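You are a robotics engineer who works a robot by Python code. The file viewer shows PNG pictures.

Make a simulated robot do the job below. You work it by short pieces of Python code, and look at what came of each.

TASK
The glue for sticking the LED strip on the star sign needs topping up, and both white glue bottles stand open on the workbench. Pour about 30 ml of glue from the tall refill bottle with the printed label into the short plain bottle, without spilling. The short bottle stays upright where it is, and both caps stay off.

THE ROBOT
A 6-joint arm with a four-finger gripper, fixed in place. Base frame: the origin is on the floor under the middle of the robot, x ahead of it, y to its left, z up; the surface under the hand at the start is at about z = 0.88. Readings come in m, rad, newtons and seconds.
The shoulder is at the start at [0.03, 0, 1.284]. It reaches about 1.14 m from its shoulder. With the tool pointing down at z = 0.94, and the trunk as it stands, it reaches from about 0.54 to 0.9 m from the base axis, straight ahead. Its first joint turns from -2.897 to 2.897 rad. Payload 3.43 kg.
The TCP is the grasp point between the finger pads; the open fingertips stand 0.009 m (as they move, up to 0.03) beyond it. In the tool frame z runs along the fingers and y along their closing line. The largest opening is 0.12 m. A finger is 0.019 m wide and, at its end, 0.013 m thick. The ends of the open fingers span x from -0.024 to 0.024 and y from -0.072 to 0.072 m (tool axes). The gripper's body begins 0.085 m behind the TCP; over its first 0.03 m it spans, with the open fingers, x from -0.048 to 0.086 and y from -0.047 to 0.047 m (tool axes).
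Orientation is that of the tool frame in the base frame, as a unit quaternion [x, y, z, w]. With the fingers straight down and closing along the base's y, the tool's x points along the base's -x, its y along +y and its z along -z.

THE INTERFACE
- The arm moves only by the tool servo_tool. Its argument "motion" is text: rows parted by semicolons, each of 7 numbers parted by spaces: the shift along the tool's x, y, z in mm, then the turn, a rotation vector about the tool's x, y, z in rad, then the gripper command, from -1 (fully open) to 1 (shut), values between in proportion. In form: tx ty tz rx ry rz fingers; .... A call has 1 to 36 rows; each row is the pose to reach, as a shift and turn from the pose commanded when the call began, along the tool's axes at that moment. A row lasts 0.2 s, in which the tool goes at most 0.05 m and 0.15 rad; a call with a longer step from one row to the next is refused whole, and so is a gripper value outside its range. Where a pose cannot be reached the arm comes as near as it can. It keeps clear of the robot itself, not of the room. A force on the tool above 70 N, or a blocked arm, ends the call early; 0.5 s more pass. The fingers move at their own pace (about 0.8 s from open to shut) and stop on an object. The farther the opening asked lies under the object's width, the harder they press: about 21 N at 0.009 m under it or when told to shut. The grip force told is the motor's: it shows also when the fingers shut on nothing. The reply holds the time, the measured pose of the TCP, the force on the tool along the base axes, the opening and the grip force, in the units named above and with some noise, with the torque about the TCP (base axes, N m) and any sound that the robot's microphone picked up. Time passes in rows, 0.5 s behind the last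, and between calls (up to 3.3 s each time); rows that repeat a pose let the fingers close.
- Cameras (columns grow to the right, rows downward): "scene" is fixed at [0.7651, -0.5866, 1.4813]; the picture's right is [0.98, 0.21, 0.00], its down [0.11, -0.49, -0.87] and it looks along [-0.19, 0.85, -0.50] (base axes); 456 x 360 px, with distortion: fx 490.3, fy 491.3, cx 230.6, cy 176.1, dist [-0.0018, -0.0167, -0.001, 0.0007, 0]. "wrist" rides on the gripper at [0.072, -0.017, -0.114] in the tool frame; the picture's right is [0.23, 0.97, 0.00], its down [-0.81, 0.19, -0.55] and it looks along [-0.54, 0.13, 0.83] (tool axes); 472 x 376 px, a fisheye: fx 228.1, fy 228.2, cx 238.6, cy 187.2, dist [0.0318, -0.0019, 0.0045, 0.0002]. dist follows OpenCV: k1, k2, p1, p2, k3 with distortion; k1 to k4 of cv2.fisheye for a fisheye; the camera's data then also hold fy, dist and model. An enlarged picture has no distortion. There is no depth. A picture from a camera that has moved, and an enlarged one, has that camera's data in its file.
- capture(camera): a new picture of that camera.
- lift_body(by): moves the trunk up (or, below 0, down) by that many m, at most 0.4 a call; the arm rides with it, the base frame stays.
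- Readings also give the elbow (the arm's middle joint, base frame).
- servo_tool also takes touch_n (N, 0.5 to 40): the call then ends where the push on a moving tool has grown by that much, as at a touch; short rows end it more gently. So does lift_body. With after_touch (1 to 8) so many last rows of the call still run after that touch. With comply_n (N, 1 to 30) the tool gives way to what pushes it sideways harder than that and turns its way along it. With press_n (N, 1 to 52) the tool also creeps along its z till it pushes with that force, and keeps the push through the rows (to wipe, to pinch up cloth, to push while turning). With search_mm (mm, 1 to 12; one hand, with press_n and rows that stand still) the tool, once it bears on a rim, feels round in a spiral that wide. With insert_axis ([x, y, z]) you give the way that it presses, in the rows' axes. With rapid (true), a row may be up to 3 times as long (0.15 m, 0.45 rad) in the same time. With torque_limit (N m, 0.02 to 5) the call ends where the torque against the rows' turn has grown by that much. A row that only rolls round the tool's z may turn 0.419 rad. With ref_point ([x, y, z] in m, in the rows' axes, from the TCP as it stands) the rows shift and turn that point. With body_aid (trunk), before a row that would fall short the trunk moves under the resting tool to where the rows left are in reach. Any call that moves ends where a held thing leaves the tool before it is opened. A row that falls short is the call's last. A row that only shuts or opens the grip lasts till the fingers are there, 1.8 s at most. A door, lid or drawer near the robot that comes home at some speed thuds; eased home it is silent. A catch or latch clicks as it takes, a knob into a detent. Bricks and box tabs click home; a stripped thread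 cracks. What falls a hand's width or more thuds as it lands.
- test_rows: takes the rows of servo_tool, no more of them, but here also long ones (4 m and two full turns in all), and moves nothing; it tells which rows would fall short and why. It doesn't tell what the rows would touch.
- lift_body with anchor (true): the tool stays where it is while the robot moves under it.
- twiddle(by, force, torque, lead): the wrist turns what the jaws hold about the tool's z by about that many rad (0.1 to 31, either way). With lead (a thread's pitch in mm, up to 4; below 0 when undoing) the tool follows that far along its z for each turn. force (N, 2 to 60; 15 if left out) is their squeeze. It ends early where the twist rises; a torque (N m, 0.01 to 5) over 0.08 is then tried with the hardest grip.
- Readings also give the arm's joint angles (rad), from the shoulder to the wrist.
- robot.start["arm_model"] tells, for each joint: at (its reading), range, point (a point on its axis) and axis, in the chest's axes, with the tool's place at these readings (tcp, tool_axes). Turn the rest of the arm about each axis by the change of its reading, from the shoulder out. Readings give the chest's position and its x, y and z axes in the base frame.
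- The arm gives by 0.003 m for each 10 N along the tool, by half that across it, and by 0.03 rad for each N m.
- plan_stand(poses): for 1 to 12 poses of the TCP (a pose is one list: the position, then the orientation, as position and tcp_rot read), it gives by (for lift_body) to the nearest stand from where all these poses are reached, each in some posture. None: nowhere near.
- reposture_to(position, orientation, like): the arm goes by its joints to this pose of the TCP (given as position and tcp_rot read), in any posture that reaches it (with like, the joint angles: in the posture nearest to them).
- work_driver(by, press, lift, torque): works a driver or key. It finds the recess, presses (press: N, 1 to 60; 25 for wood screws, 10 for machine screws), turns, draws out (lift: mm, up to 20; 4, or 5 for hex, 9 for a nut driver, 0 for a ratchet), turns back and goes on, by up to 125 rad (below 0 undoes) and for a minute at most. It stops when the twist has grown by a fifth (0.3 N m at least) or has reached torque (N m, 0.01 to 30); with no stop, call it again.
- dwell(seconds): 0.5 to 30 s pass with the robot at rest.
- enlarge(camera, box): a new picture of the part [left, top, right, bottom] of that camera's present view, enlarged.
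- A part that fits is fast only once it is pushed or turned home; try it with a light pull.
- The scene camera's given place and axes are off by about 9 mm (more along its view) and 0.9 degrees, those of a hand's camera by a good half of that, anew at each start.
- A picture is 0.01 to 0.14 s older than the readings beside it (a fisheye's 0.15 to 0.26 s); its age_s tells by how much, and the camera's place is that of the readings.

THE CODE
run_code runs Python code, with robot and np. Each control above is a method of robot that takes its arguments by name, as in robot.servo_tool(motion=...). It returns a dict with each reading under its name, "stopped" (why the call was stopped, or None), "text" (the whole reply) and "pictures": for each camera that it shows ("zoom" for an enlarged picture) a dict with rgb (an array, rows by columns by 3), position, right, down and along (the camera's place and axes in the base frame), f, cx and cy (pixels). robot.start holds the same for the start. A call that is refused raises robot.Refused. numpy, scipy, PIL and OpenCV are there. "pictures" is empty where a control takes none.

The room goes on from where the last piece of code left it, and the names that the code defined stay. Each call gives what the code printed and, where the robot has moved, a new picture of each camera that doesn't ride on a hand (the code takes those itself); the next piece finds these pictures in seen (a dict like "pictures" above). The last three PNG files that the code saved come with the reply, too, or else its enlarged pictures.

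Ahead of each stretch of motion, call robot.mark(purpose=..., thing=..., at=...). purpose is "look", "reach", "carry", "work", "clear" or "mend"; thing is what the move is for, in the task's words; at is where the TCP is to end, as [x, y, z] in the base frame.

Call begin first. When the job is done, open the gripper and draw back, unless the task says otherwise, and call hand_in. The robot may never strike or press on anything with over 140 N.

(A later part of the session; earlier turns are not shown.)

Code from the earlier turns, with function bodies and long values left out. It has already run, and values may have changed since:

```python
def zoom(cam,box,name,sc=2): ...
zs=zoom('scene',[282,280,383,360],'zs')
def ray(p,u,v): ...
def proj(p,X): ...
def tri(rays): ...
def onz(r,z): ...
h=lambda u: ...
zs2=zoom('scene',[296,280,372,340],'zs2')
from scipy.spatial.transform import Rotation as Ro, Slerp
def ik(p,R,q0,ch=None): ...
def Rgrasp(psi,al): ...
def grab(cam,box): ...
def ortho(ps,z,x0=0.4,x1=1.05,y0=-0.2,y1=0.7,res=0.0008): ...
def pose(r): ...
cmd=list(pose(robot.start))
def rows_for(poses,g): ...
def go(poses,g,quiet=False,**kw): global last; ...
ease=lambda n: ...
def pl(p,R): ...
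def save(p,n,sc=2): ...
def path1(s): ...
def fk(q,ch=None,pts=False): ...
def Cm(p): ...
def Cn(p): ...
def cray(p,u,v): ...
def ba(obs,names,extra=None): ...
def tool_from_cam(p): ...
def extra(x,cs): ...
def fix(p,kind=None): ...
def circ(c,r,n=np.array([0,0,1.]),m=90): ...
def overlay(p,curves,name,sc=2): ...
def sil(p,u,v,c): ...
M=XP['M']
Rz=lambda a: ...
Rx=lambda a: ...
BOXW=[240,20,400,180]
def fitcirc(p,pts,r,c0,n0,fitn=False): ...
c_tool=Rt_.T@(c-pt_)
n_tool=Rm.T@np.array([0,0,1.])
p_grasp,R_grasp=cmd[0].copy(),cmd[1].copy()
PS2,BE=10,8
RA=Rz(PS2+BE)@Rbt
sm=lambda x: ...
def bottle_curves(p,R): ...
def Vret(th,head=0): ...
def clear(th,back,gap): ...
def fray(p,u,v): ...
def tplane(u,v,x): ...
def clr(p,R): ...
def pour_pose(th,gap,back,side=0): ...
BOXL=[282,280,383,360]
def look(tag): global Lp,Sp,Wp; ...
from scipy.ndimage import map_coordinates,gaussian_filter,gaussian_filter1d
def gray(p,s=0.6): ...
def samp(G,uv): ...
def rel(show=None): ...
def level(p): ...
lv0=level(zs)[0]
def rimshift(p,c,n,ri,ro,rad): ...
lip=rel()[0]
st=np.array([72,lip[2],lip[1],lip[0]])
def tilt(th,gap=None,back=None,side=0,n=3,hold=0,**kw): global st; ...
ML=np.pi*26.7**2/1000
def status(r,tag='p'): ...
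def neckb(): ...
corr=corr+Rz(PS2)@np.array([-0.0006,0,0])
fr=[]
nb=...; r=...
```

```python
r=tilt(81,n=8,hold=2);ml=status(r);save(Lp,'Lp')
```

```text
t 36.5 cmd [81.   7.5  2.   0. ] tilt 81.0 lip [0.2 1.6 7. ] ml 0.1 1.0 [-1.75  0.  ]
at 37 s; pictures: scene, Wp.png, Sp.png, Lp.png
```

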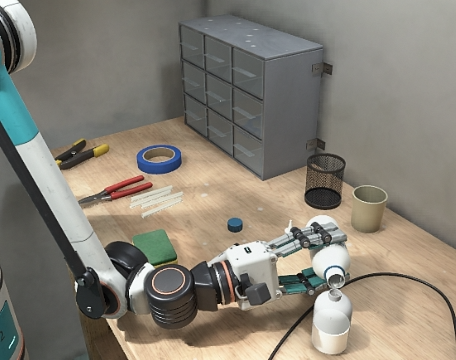

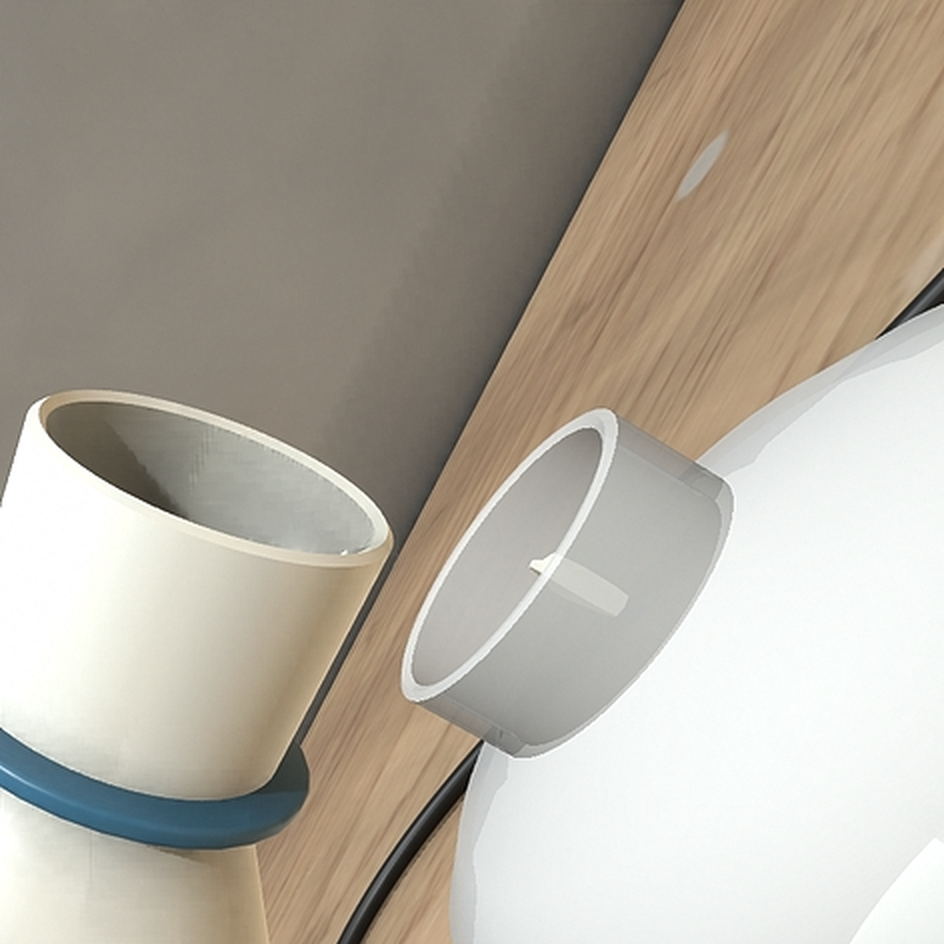

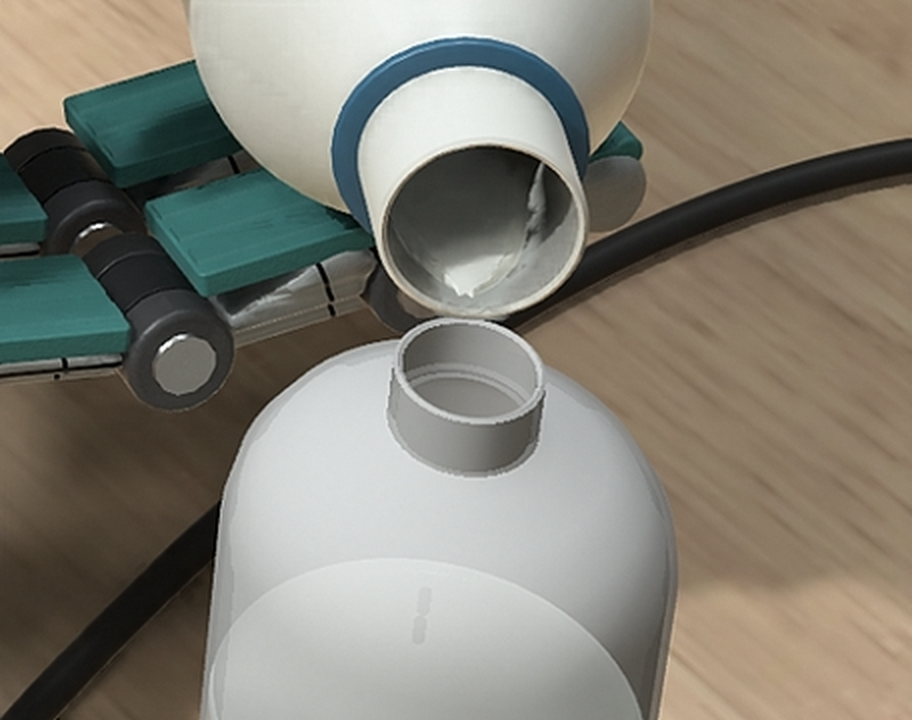

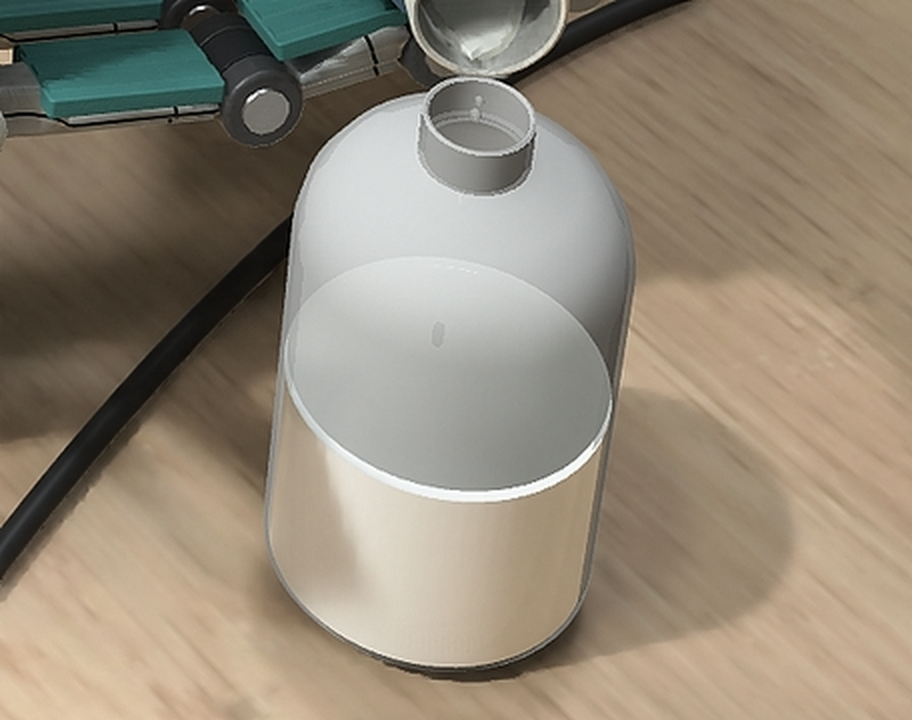

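```python
r=tilt(82.7,back=2.8,n=7,hold=2);ml=status(r);save(Lp,'Lp')
```

```text
t 42.3 cmd [82.7  7.5  2.8  0. ] tilt 82.8 lip [-0.7  2.4  6.8] ml 1.3 1.0 [-1.5  0. ]
at 43 s; pictures: scene, Wp.png, Sp.png, Lp.png
```

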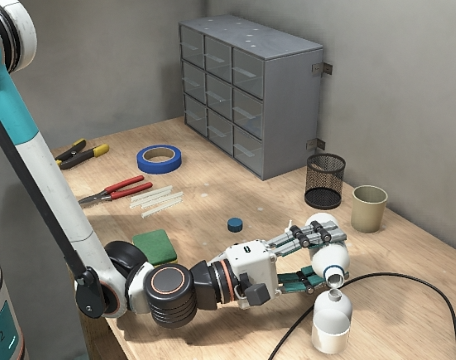

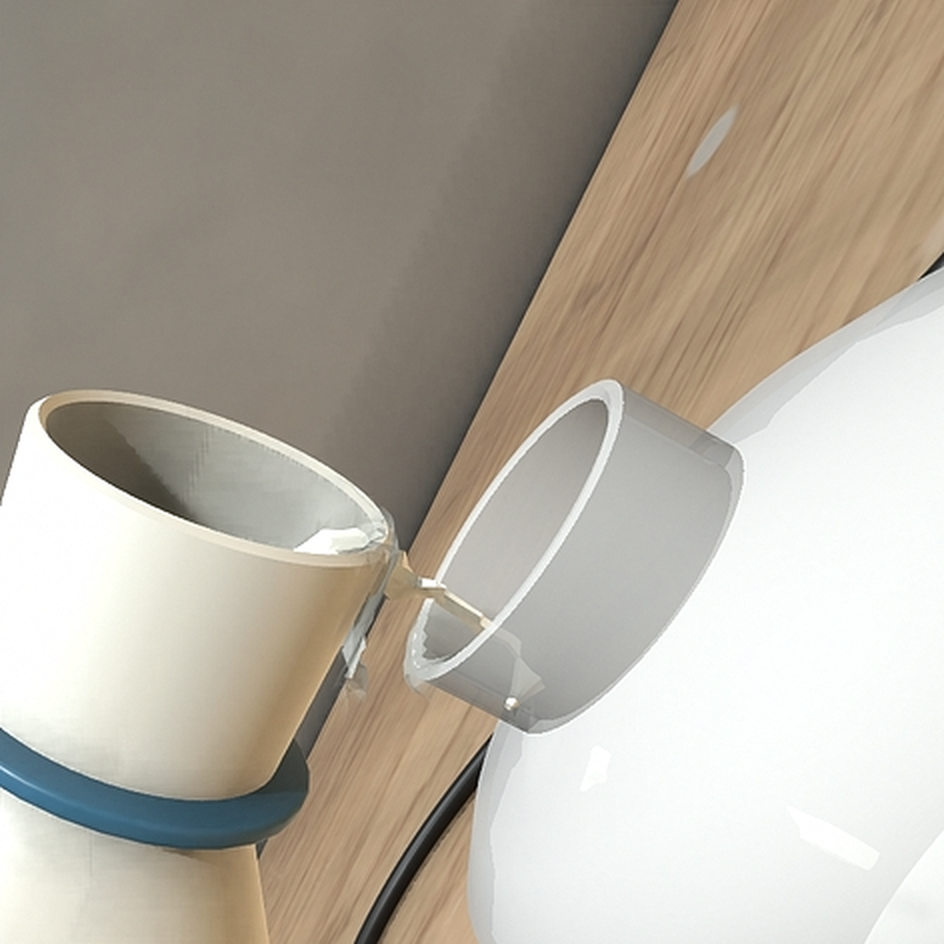

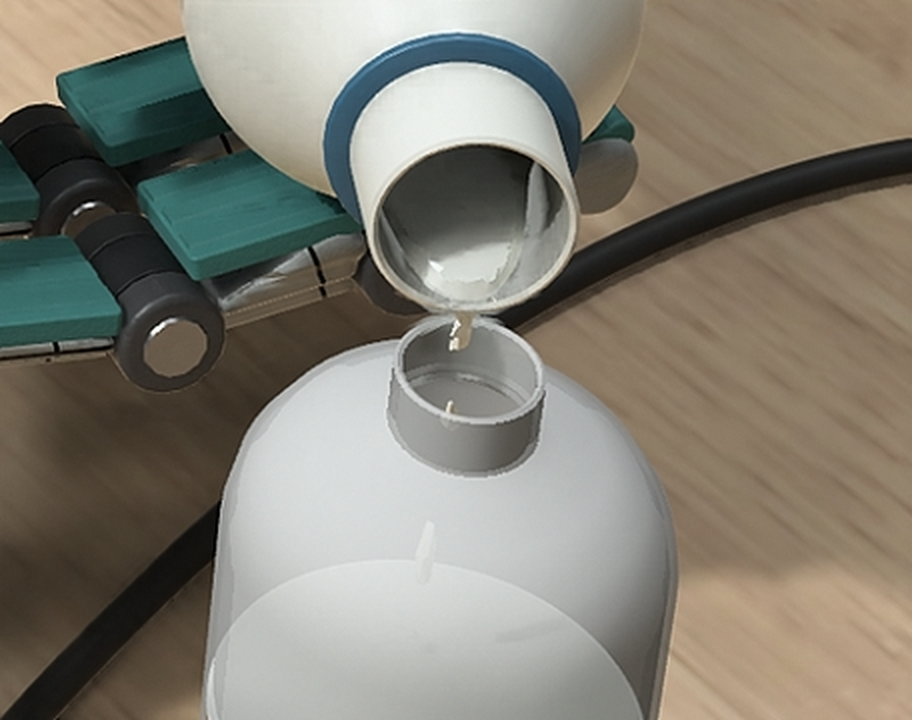

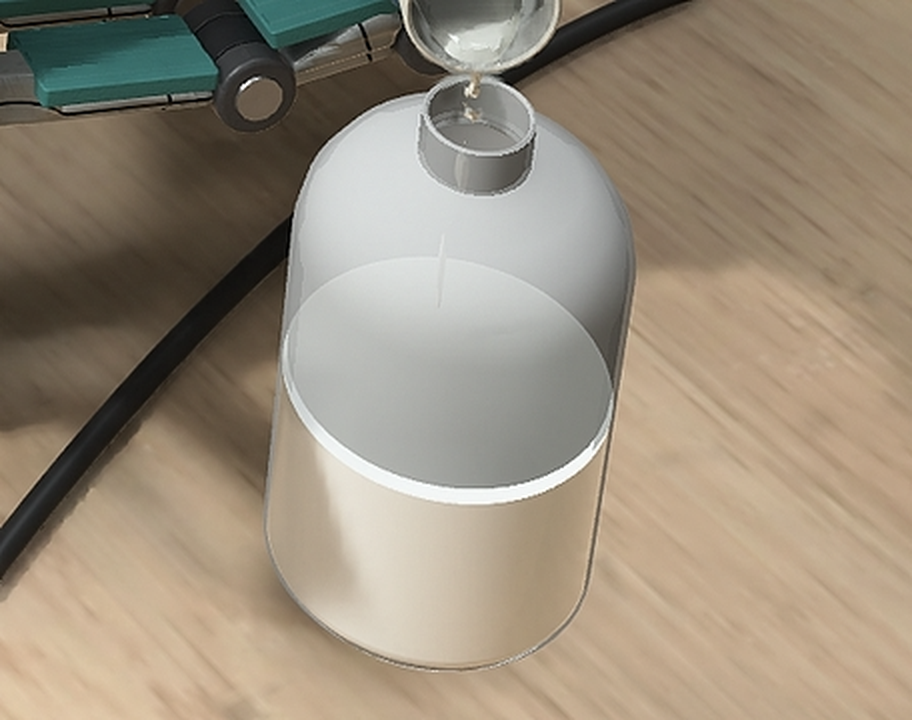

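```python
r=tilt(83.5,gap=7.2,back=-1.8,side=0.3,n=3,hold=2);ml=status(r);save(Lp,'Lp')
```

```text
t 45.2 cmd [83.5  7.2 -1.8  0.3] tilt 83.6 lip [ 0.  -1.6  5.9] ml 3.4 1.0 [-1.75  0.  ]
at 46 s; pictures: scene, Wp.png, Sp.png, Lp.png
```

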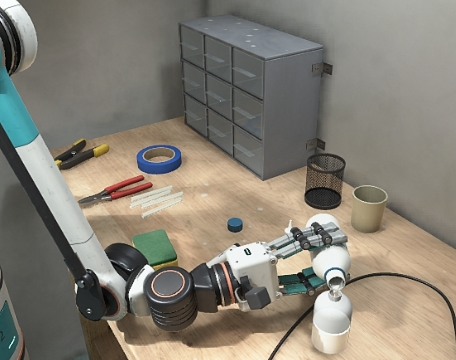

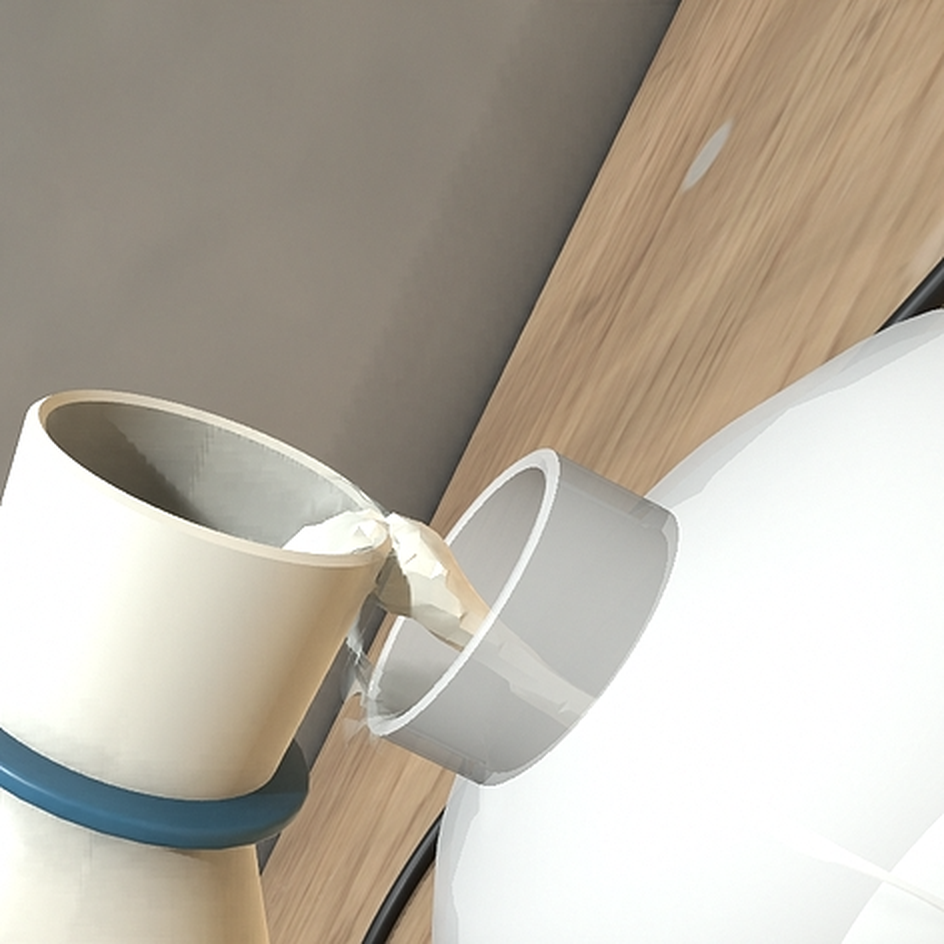

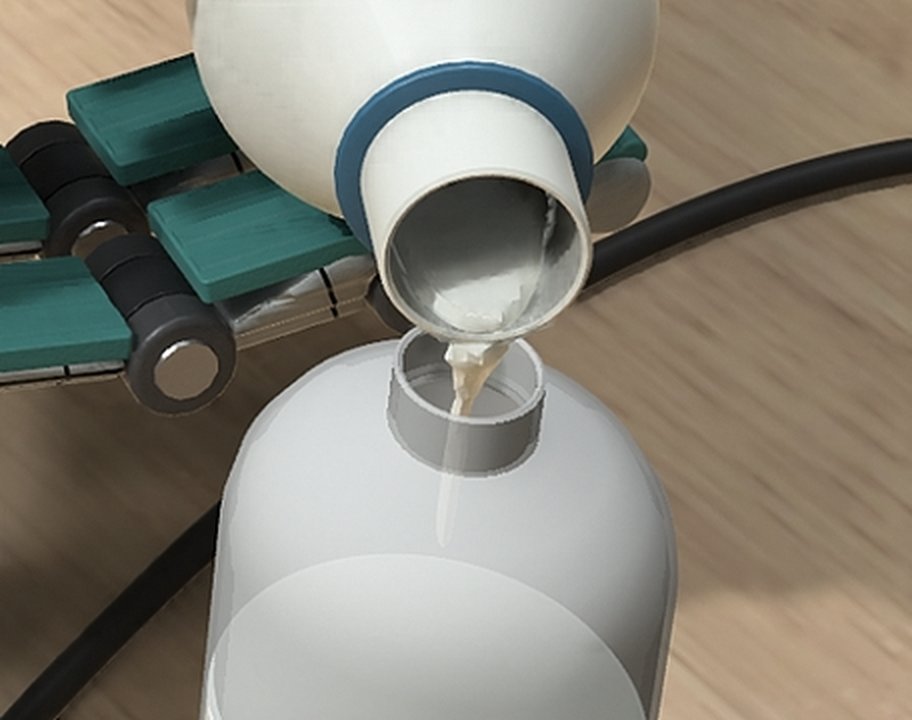

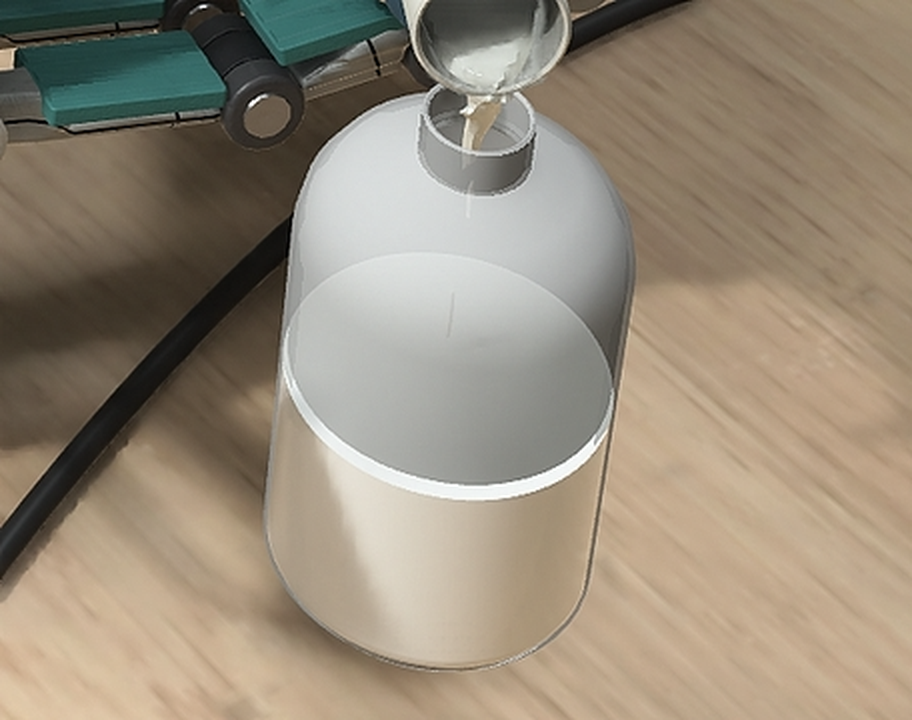

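```python
fr=[];fw=[];hist=[]
for i in range(8):
    th=min(st[0]+0.5,max(st[0]+0.05,84.1+(ml-3.4)/11))
    r=tilt(th,gap=7.6,back=-1.8,side=0.3,n=5);ml=status(r);hist.append((r['clock'],ml))
    fr.append(Sp['rgb'][60:260,170:310]);fw.append(Wp['rgb'][200:400,150:290])
    if ml>14: break
save(np.vstack([np.hstack(fr),np.hstack(fw)]),'fr',1.5);save(Lp,'Lp');save(Wp,'Wp')
```

```text
t 50.2 cmd [84.   7.6 -1.8  0.3] tilt 83.9 lip [ 0.1 -1.5  6.5] ml 11.9 1.0 [-1.25  0.  ]
t 52.7 cmd [84.5  7.6 -1.8  0.3] tilt 84.5 lip [ 0.1 -1.3  7.1] ml 15.5 1.0 [-1.5  0. ]
at 53 s; pictures: scene, fr.png, Lp.png, Wp.png
```

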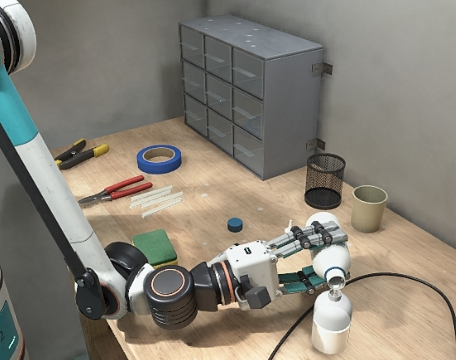

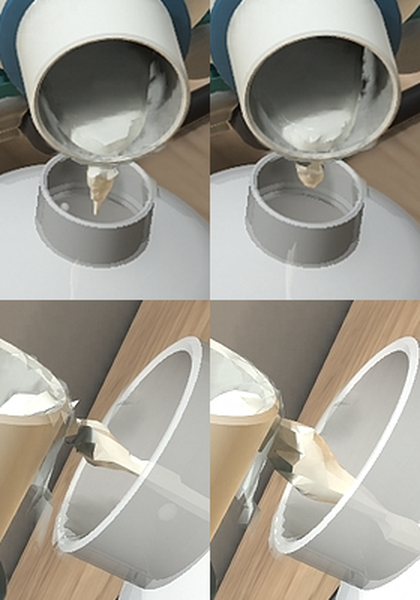

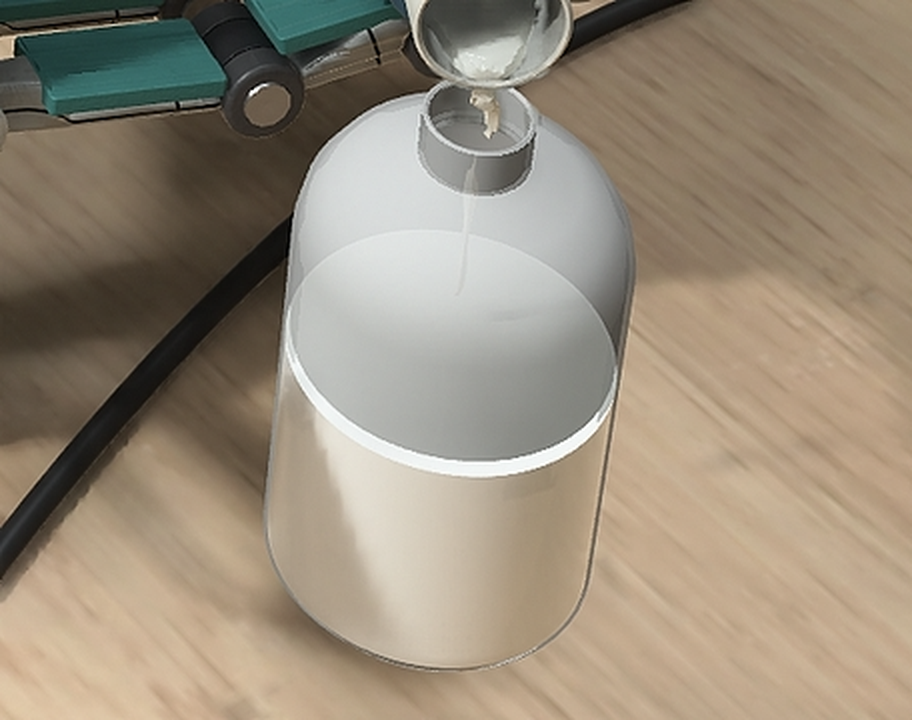

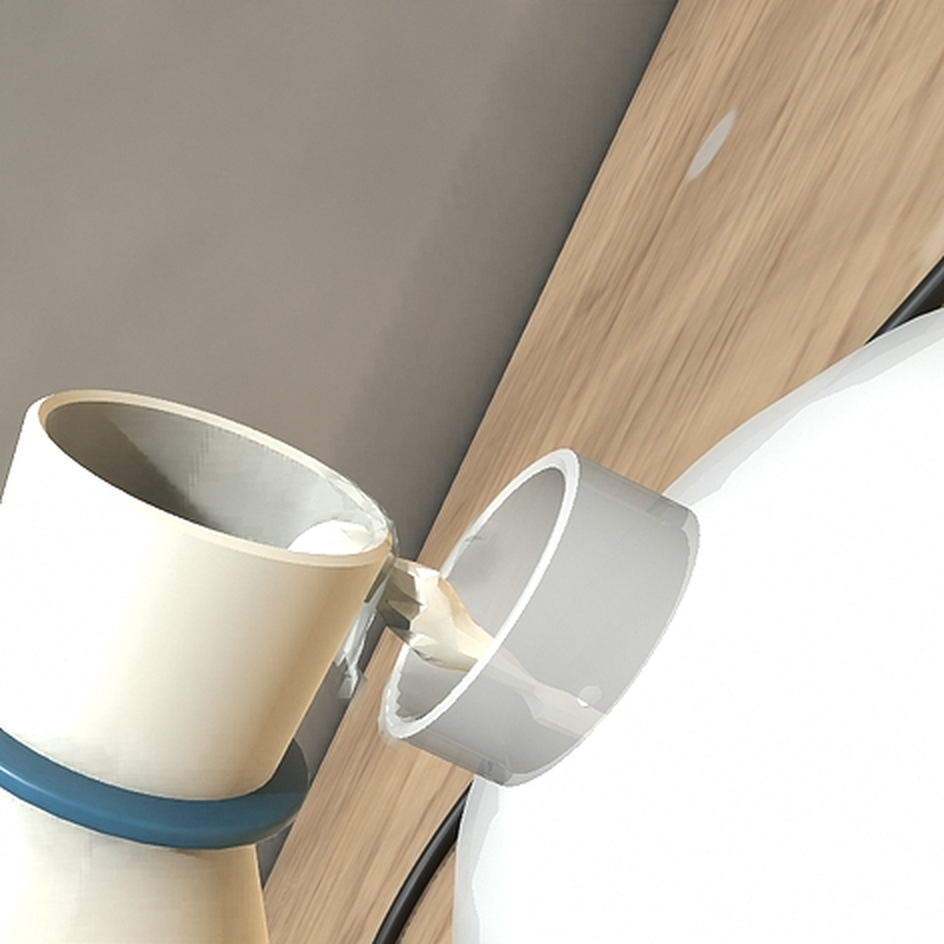

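```python
fr=[];rate=1.5
for i in range(16):
    th=min(st[0]+0.3,86.2)
    r=tilt(th,gap=7.6,back=-2.4,side=0.2,n=3)
    Lp=grab('scene',BOXL);lv,k=level(Lp);ml=(lv-lv0)*ML
    rate=0.5*rate+0.5*(ml-hist[-1][1])/(r['clock']-hist[-1][0]);hist.append((r['clock'],ml));print(r['clock'],round(th,2),round(ml,1),round(rate,2),k)
    fr.append(Lp['rgb'][0:130,190:300])
    if ml+rate*1.2>=31 or k<0.5: break
r=tilt(77,gap=9,back=-2.0,side=0.2,n=4,hold=8);ml=status(r);save(Lp,'Lp');save(np.hstack(fr),'fr',1.5);save(Wp,'Wp')
```

```text
57.6 84.8 21.5 1.36 1.0
58.9 85.1 22.9 1.22 1.0
59.8 85.4 24.5 1.5 1.0
60.7 85.7 26.0 1.55 1.0
61.8 86.0 28.0 1.71 1.0
62.7 86.2 30.0 1.94 1.0
t 65.4 cmd [77.   9.  -2.   0.2] tilt 77.1 lip [-0.1 -1.6  8.2] ml 32.6 1.0 [-1.5  0. ]
at 66 s; pictures: scene, Lp.png, fr.png, Wp.png
```

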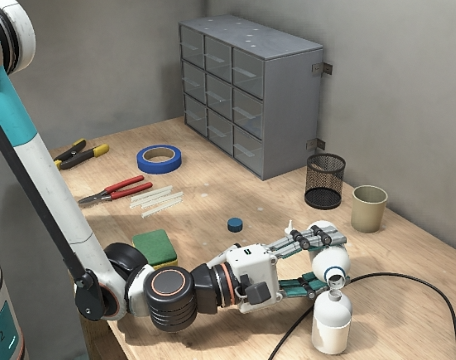

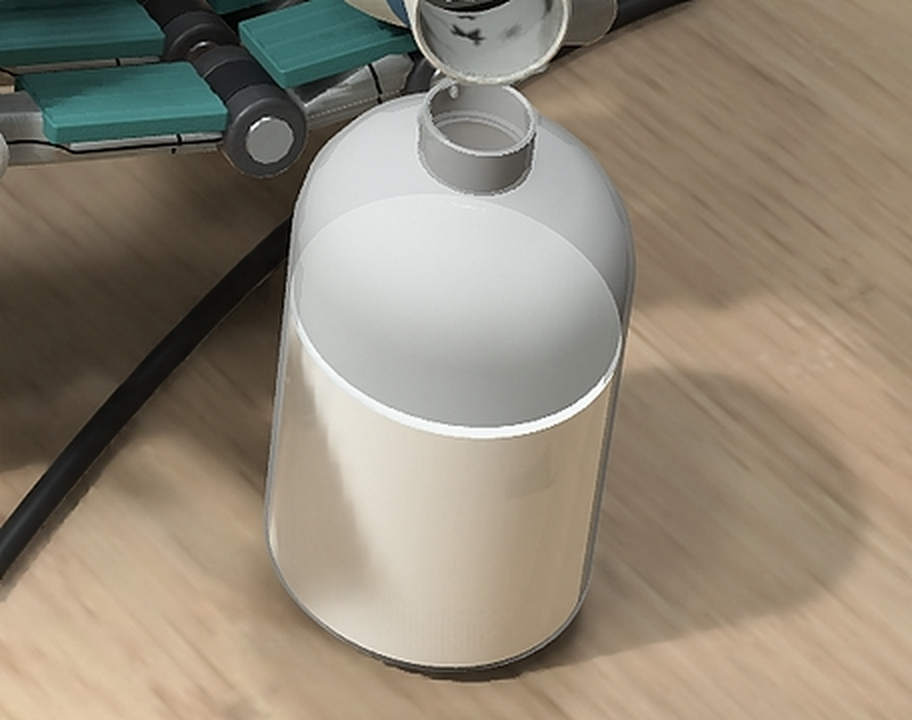

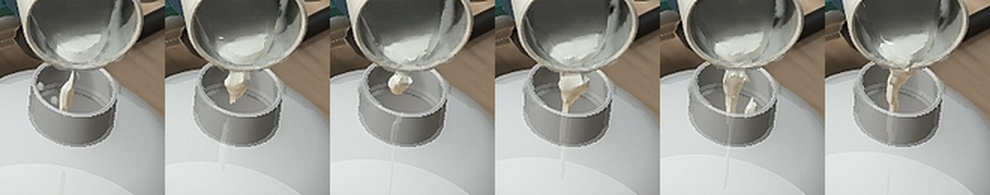

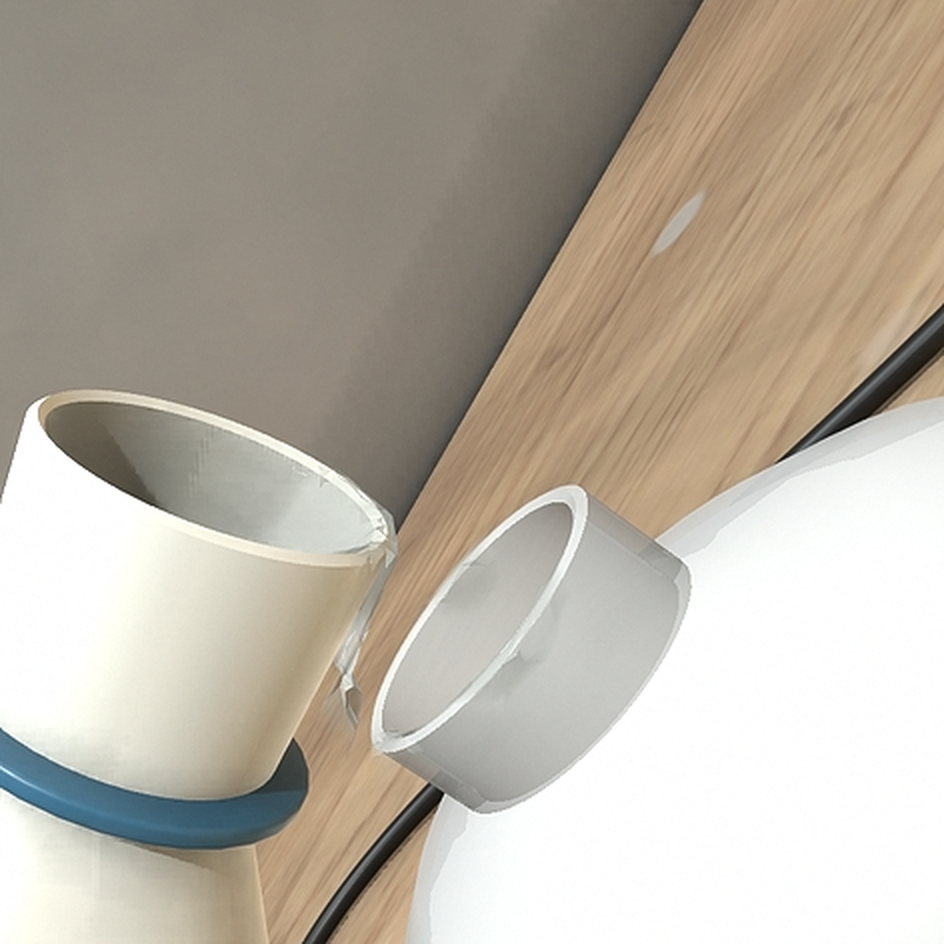

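```python
pE=cmd[0].copy();pB=np.array([0.765,0.066,1.008]);pD=p_grasp+np.array([0,0,0.004])
n=34;u=np.arange(1,n+1)/n
dR=Ro.from_matrix(R_grasp@RA.T).as_rotvec()
ps_=[]
for a in u:
    p=pE+(pB-pE)*sm(a/0.36)+(pD-pB)*np.array([sm((a-0.3)/0.58)]*2+[sm((a-0.66)/0.34)])
    R=Ro.from_rotvec(dR*sm(a/0.85)).as_matrix()@pour_pose(77*(1-sm((a-0.04)/0.7)),0,0)[1]
    ps_.append((p,R))
cl=np.array([clr(p,R) for p,R in ps_]);print(cl.T)
t=robot.test_rows(motion=rows_for(ps_,1))['text'];print(t)
if t.startswith('every') and cl[:,:2].min()>5:
    robot.mark(purpose='carry',thing='tall refill bottle',at=[float(x) for x in p_grasp])
    r=go(ps_,1)
    W6=grab('wrist',BOXW);overlay(fix(W6),bottle_curves(*tool_from_cam(W6)),'W6')
    z6=zoom('scene',[210,190,400,360],'z6')
```

```text
[[  5.6   7.2   9.2  11.4  14.1  17.1  20.3  24.4  28.6  32.7  36.6  40.2  43.2  45.1  46.5  49.   52.7  55.9  58.8  62.6  67.1  72.1  77.   81.1  84.3  86.9
   88.9  90.3  90.9  90.7  90.   89.4  89.1  88.9]
 [  5.1   7.3  11.   16.2  22.3  29.4  36.9  43.1  48.6  53.5  57.7  60.7  62.8  64.6  66.3  67.6  68.7  70.3  72.2  74.4  76.9  80.   83.6  87.6  92.   96.3
   99.8 102.4 104.1 104.6 104.6 104.6 104.6 104.6]
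 [ 39.   40.   42.   45.   48.   52.   56.   59.   57.   55.   52.   49.   46.   44.   42.   41.   40.   40.   41.   41.   42.   43.   43.   42.   40.   36.
   31.   26.   21.   16.   12.    9.    6.    5. ]]
every row is in reach
clock: 76.6
position: [0.6547, 0.0508, 0.9684]
tcp_rot: [0.791, 0.141, 0.586, -0.105]
ft_force: [0.6, -0.4, -1.8]
moment: [0.01, 0.0, -0.02]
width: 0.0568
gripper_force: 20.8
joint angles: [0.073, 0.463, 0.0, 2.824, 0.941, 0.513, 2.136]
elbow: [0.2168, -0.0128, 1.4052]
joints allow a turn about the tool's z of: [0.873, -5.061]
trunk travel left (down, up): [-0.021, 0.519]
chest position: [0.0031, -0.0003, 1.0323]
chest axes: [[1.0, 0.0, -0.0027], [0.0, 1.0, -0.0005], [0.0027, 0.0005, 1.0]]
err mm [-0.3337 -0.4042 -0.6   ] rad [ 0.0012 -0.0009  0.0044]
z6 (360, 456, 3) {'position': array([ 0.7651, -0.5866,  1.4813]), 'right': array([0.9769, 0.2136, 0.    ]), 'down': array([ 0.1067, -0.4879, -0.8664]), 'along': array([-0.1851,  0.8464, -0.4994]), 'f': 1036.2, 'cx': 70.5, 'cy': -29.3, 'age_s': 0.062}
at 77 s; pictures: scene, W6.png, z6.png
```

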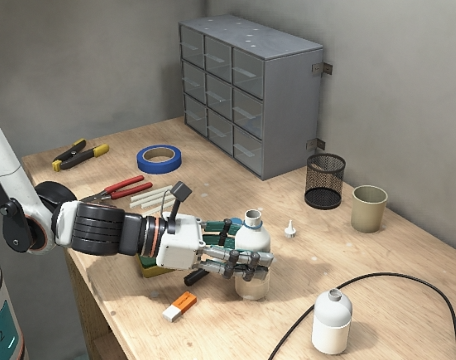

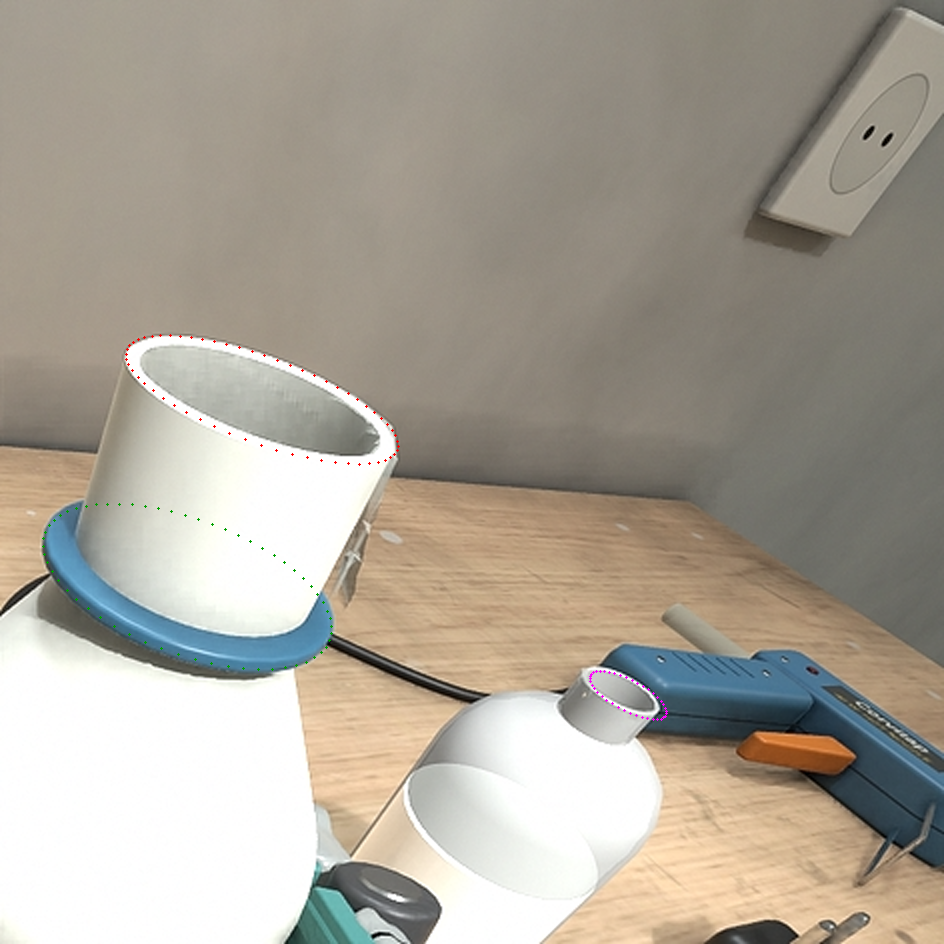

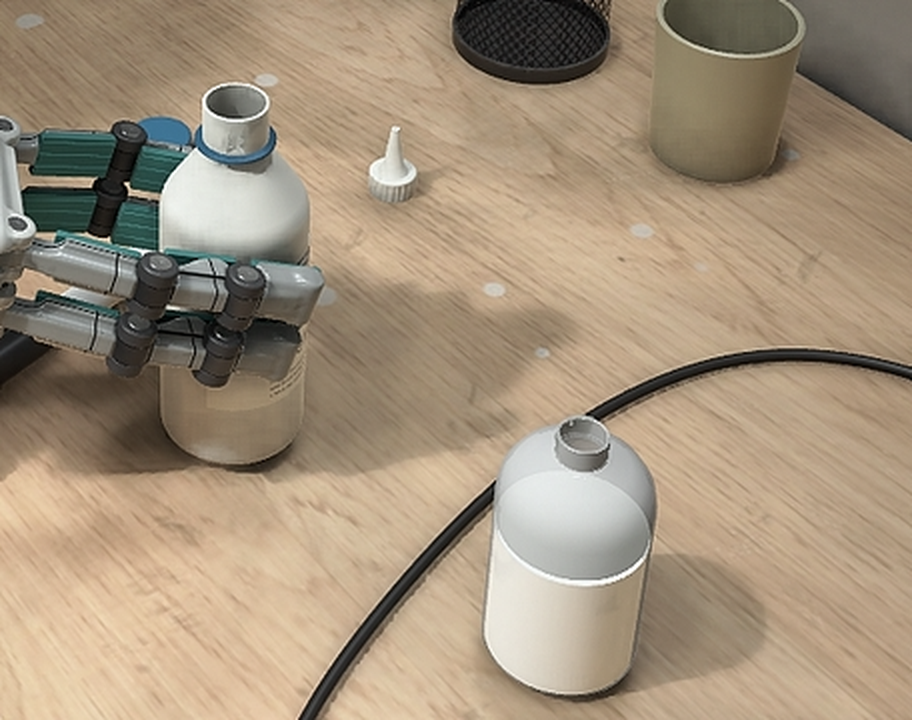

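```python
robot.mark(purpose='carry',thing='tall refill bottle',at=[float(x) for x in p_grasp])
ps_=[(p_grasp+np.array([0,0,dz]),R_grasp) for dz in (0.0028,0.0016,0.0005,-0.0003,-0.0003,-0.0003)]
r=go(ps_,1,touch_n=4)
```

```text
clock: 78.0
position: [0.6553, 0.0511, 0.9652]
tcp_rot: [0.791, 0.141, 0.586, -0.105]
ft_force: [-0.7, -0.2, -0.3]
mean force: [-0.1, 0.47, 0.16]
moment: [0.02, 0.0, 0.01]
width: 0.0568
gripper_force: 20.9
joint angles: [0.073, 0.475, 0.0, 2.836, 0.942, 0.513, 2.135]
elbow: [0.2185, -0.014, 1.4037]
joints allow a turn about the tool's z of: [0.873, -5.061]
trunk travel left (down, up): [-0.021, 0.519]
chest position: [0.0028, 0.001, 1.0333]
chest axes: [[1.0, 0.0, -0.0026], [0.0, 1.0, -0.0006], [0.0026, 0.0006, 1.0]]
err mm [ 0.2663 -0.1042  0.5   ] rad [ 0.0012 -0.0009  0.0044]
at 78 s; pictures: scene
```

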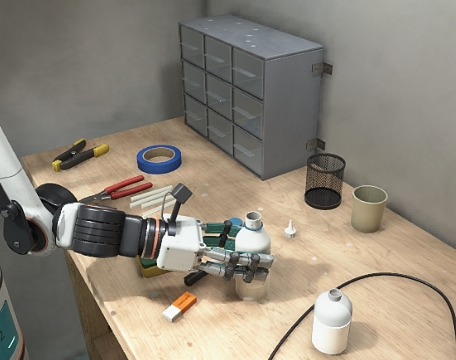

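```python
p0=cmd[0].copy();pF=p0-0.125*R_grasp[:,2]+np.array([0,0,0.025])
ps_=[(p0,R_grasp)]*3+[(p0+(pF-p0)*s,R_grasp) for s in ease(9)]
g=[-0.15,-0.5,-0.85]+[-1]*9
t=robot.test_rows(motion=rows_for(ps_,g))['text'];print(t)
if t.startswith('every'):
    robot.mark(purpose='clear',thing='tall refill bottle',at=[float(x) for x in pF])
    r=go(ps_,g)
    Lp=grab('scene',BOXL);lv,k=level(Lp);print('rise mm',lv-lv0,'ml',(lv-lv0)*ML,k);save(Lp,'Lp')
    z7=zoom('scene',[210,190,400,360],'z7');z8=zoom('wrist',[200,60,380,220],'z8')
```

```text
every row is in reach
clock: 81.6
position: [0.5414, 0.0098, 1.026]
tcp_rot: [0.789, 0.142, 0.588, -0.105]
ft_force: [0.5, -1.0, 0.5]
moment: [0.0, 0.02, 0.0]
width: 0.1201
gripper_force: 0.0
joint angles: [0.239, 0.106, 0.0, 2.721, 1.08, 0.653, 1.97]
elbow: [0.0723, -0.0115, 1.4482]
joints allow a turn about the tool's z of: [1.047, -4.887]
trunk travel left (down, up): [-0.021, 0.519]
chest position: [0.0013, 0.0006, 1.0333]
chest axes: [[1.0, 0.0, -0.0016], [0.0, 1.0, -0.0004], [0.0016, 0.0004, 1.0]]
err mm [-1.3046 -0.5198 -0.2465] rad [ 0.001  -0.0066  0.0061]
rise mm 15.035483870968186 ml 33.67361983405571 1.0
z7 (360, 456, 3) {'position': array([ 0.7651, -0.5866,  1.4813]), 'right': array([0.9769, 0.2136, 0.    ]), 'down': array([ 0.1067, -0.4879, -0.8664]), 'along': array([-0.1851,  0.8464, -0.4994]), 'f': 1036.2, 'cx': 70.5, 'cy': -29.3, 'age_s': 0.073}
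z8 (472, 472, 3) {'position': array([ 0.4522, -0.0048,  1.1274]), 'right': array([ 0.3995, -0.8895,  0.2216]), 'down': array([-0.6488, -0.4451, -0.6171]), 'along': array([ 0.6476,  0.1028, -0.755 ]), 'f': 481.9, 'cx': 90.9, 'cy': 367.6, 'age_s': 0.202}
at 82 s; pictures: scene, Lp.png, z7.png, z8.png
```

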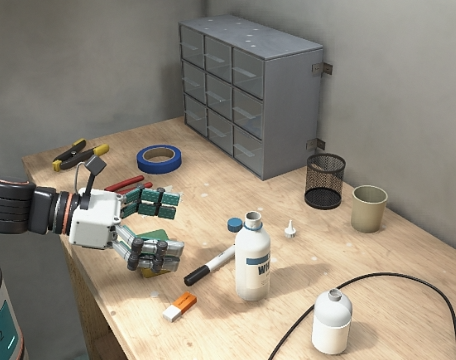

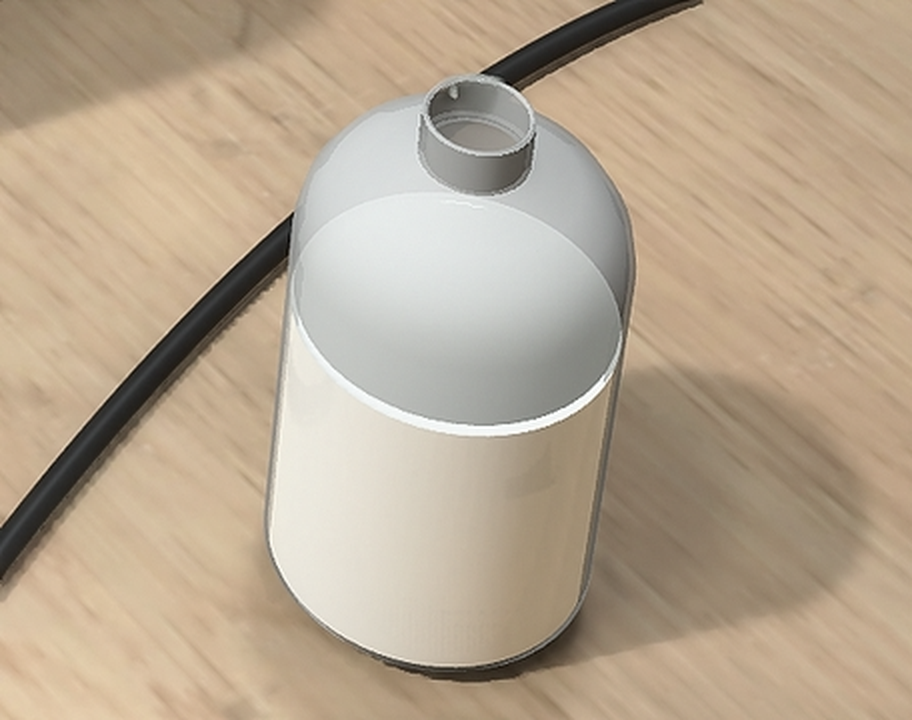

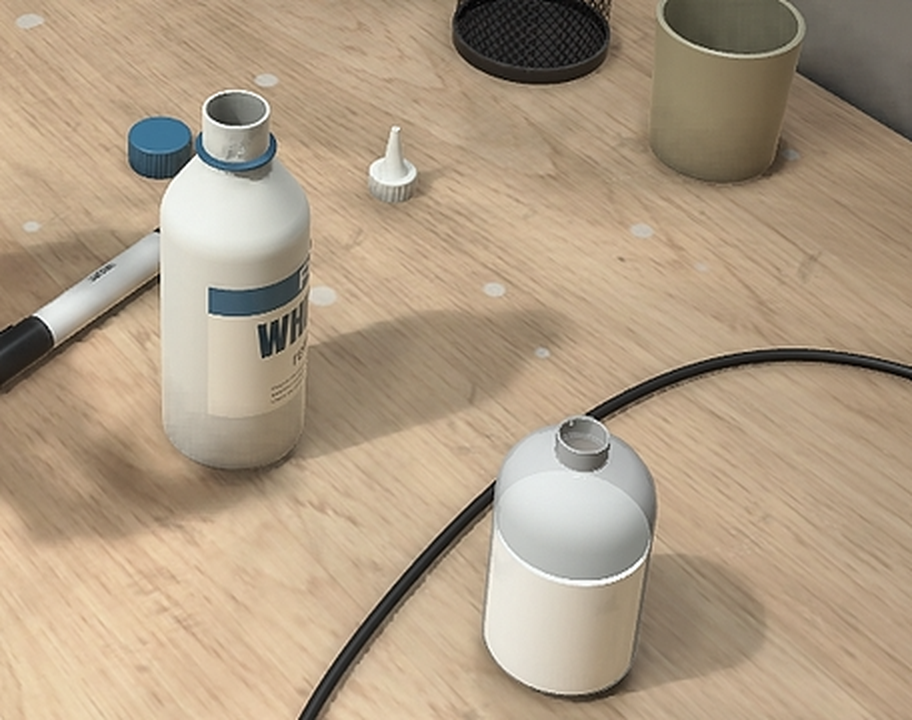

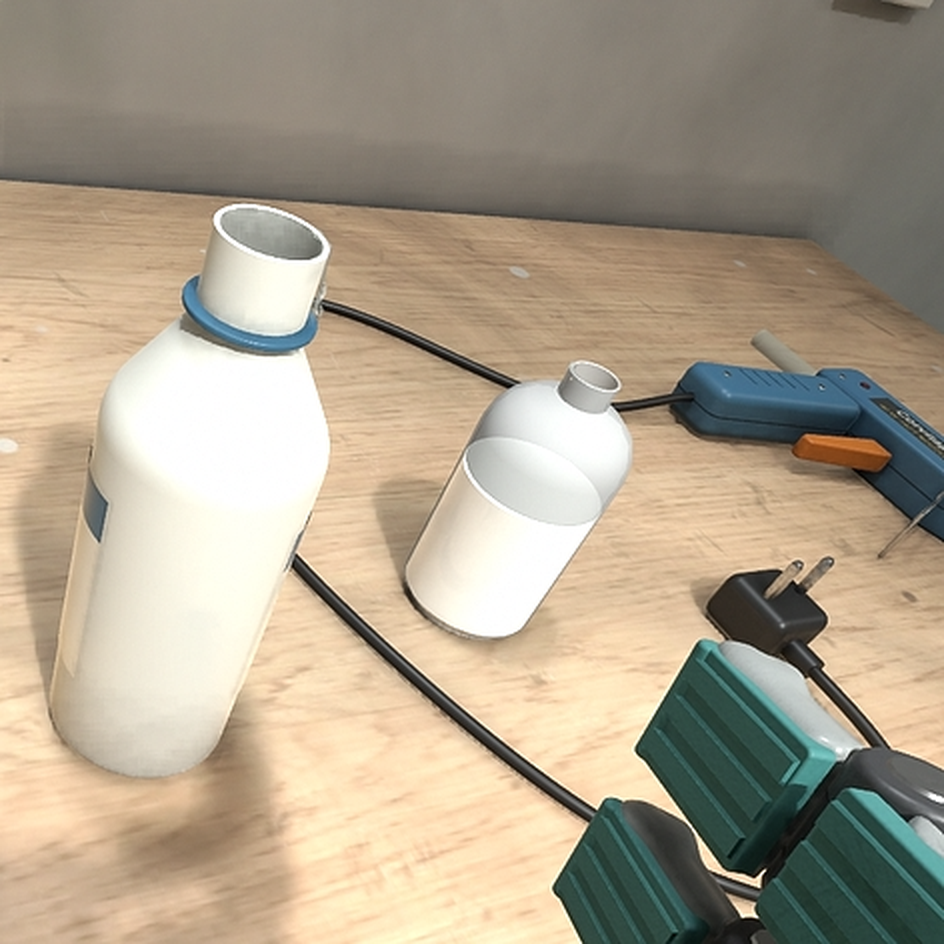

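Request:
hand_in()

```text
Handed in.
```

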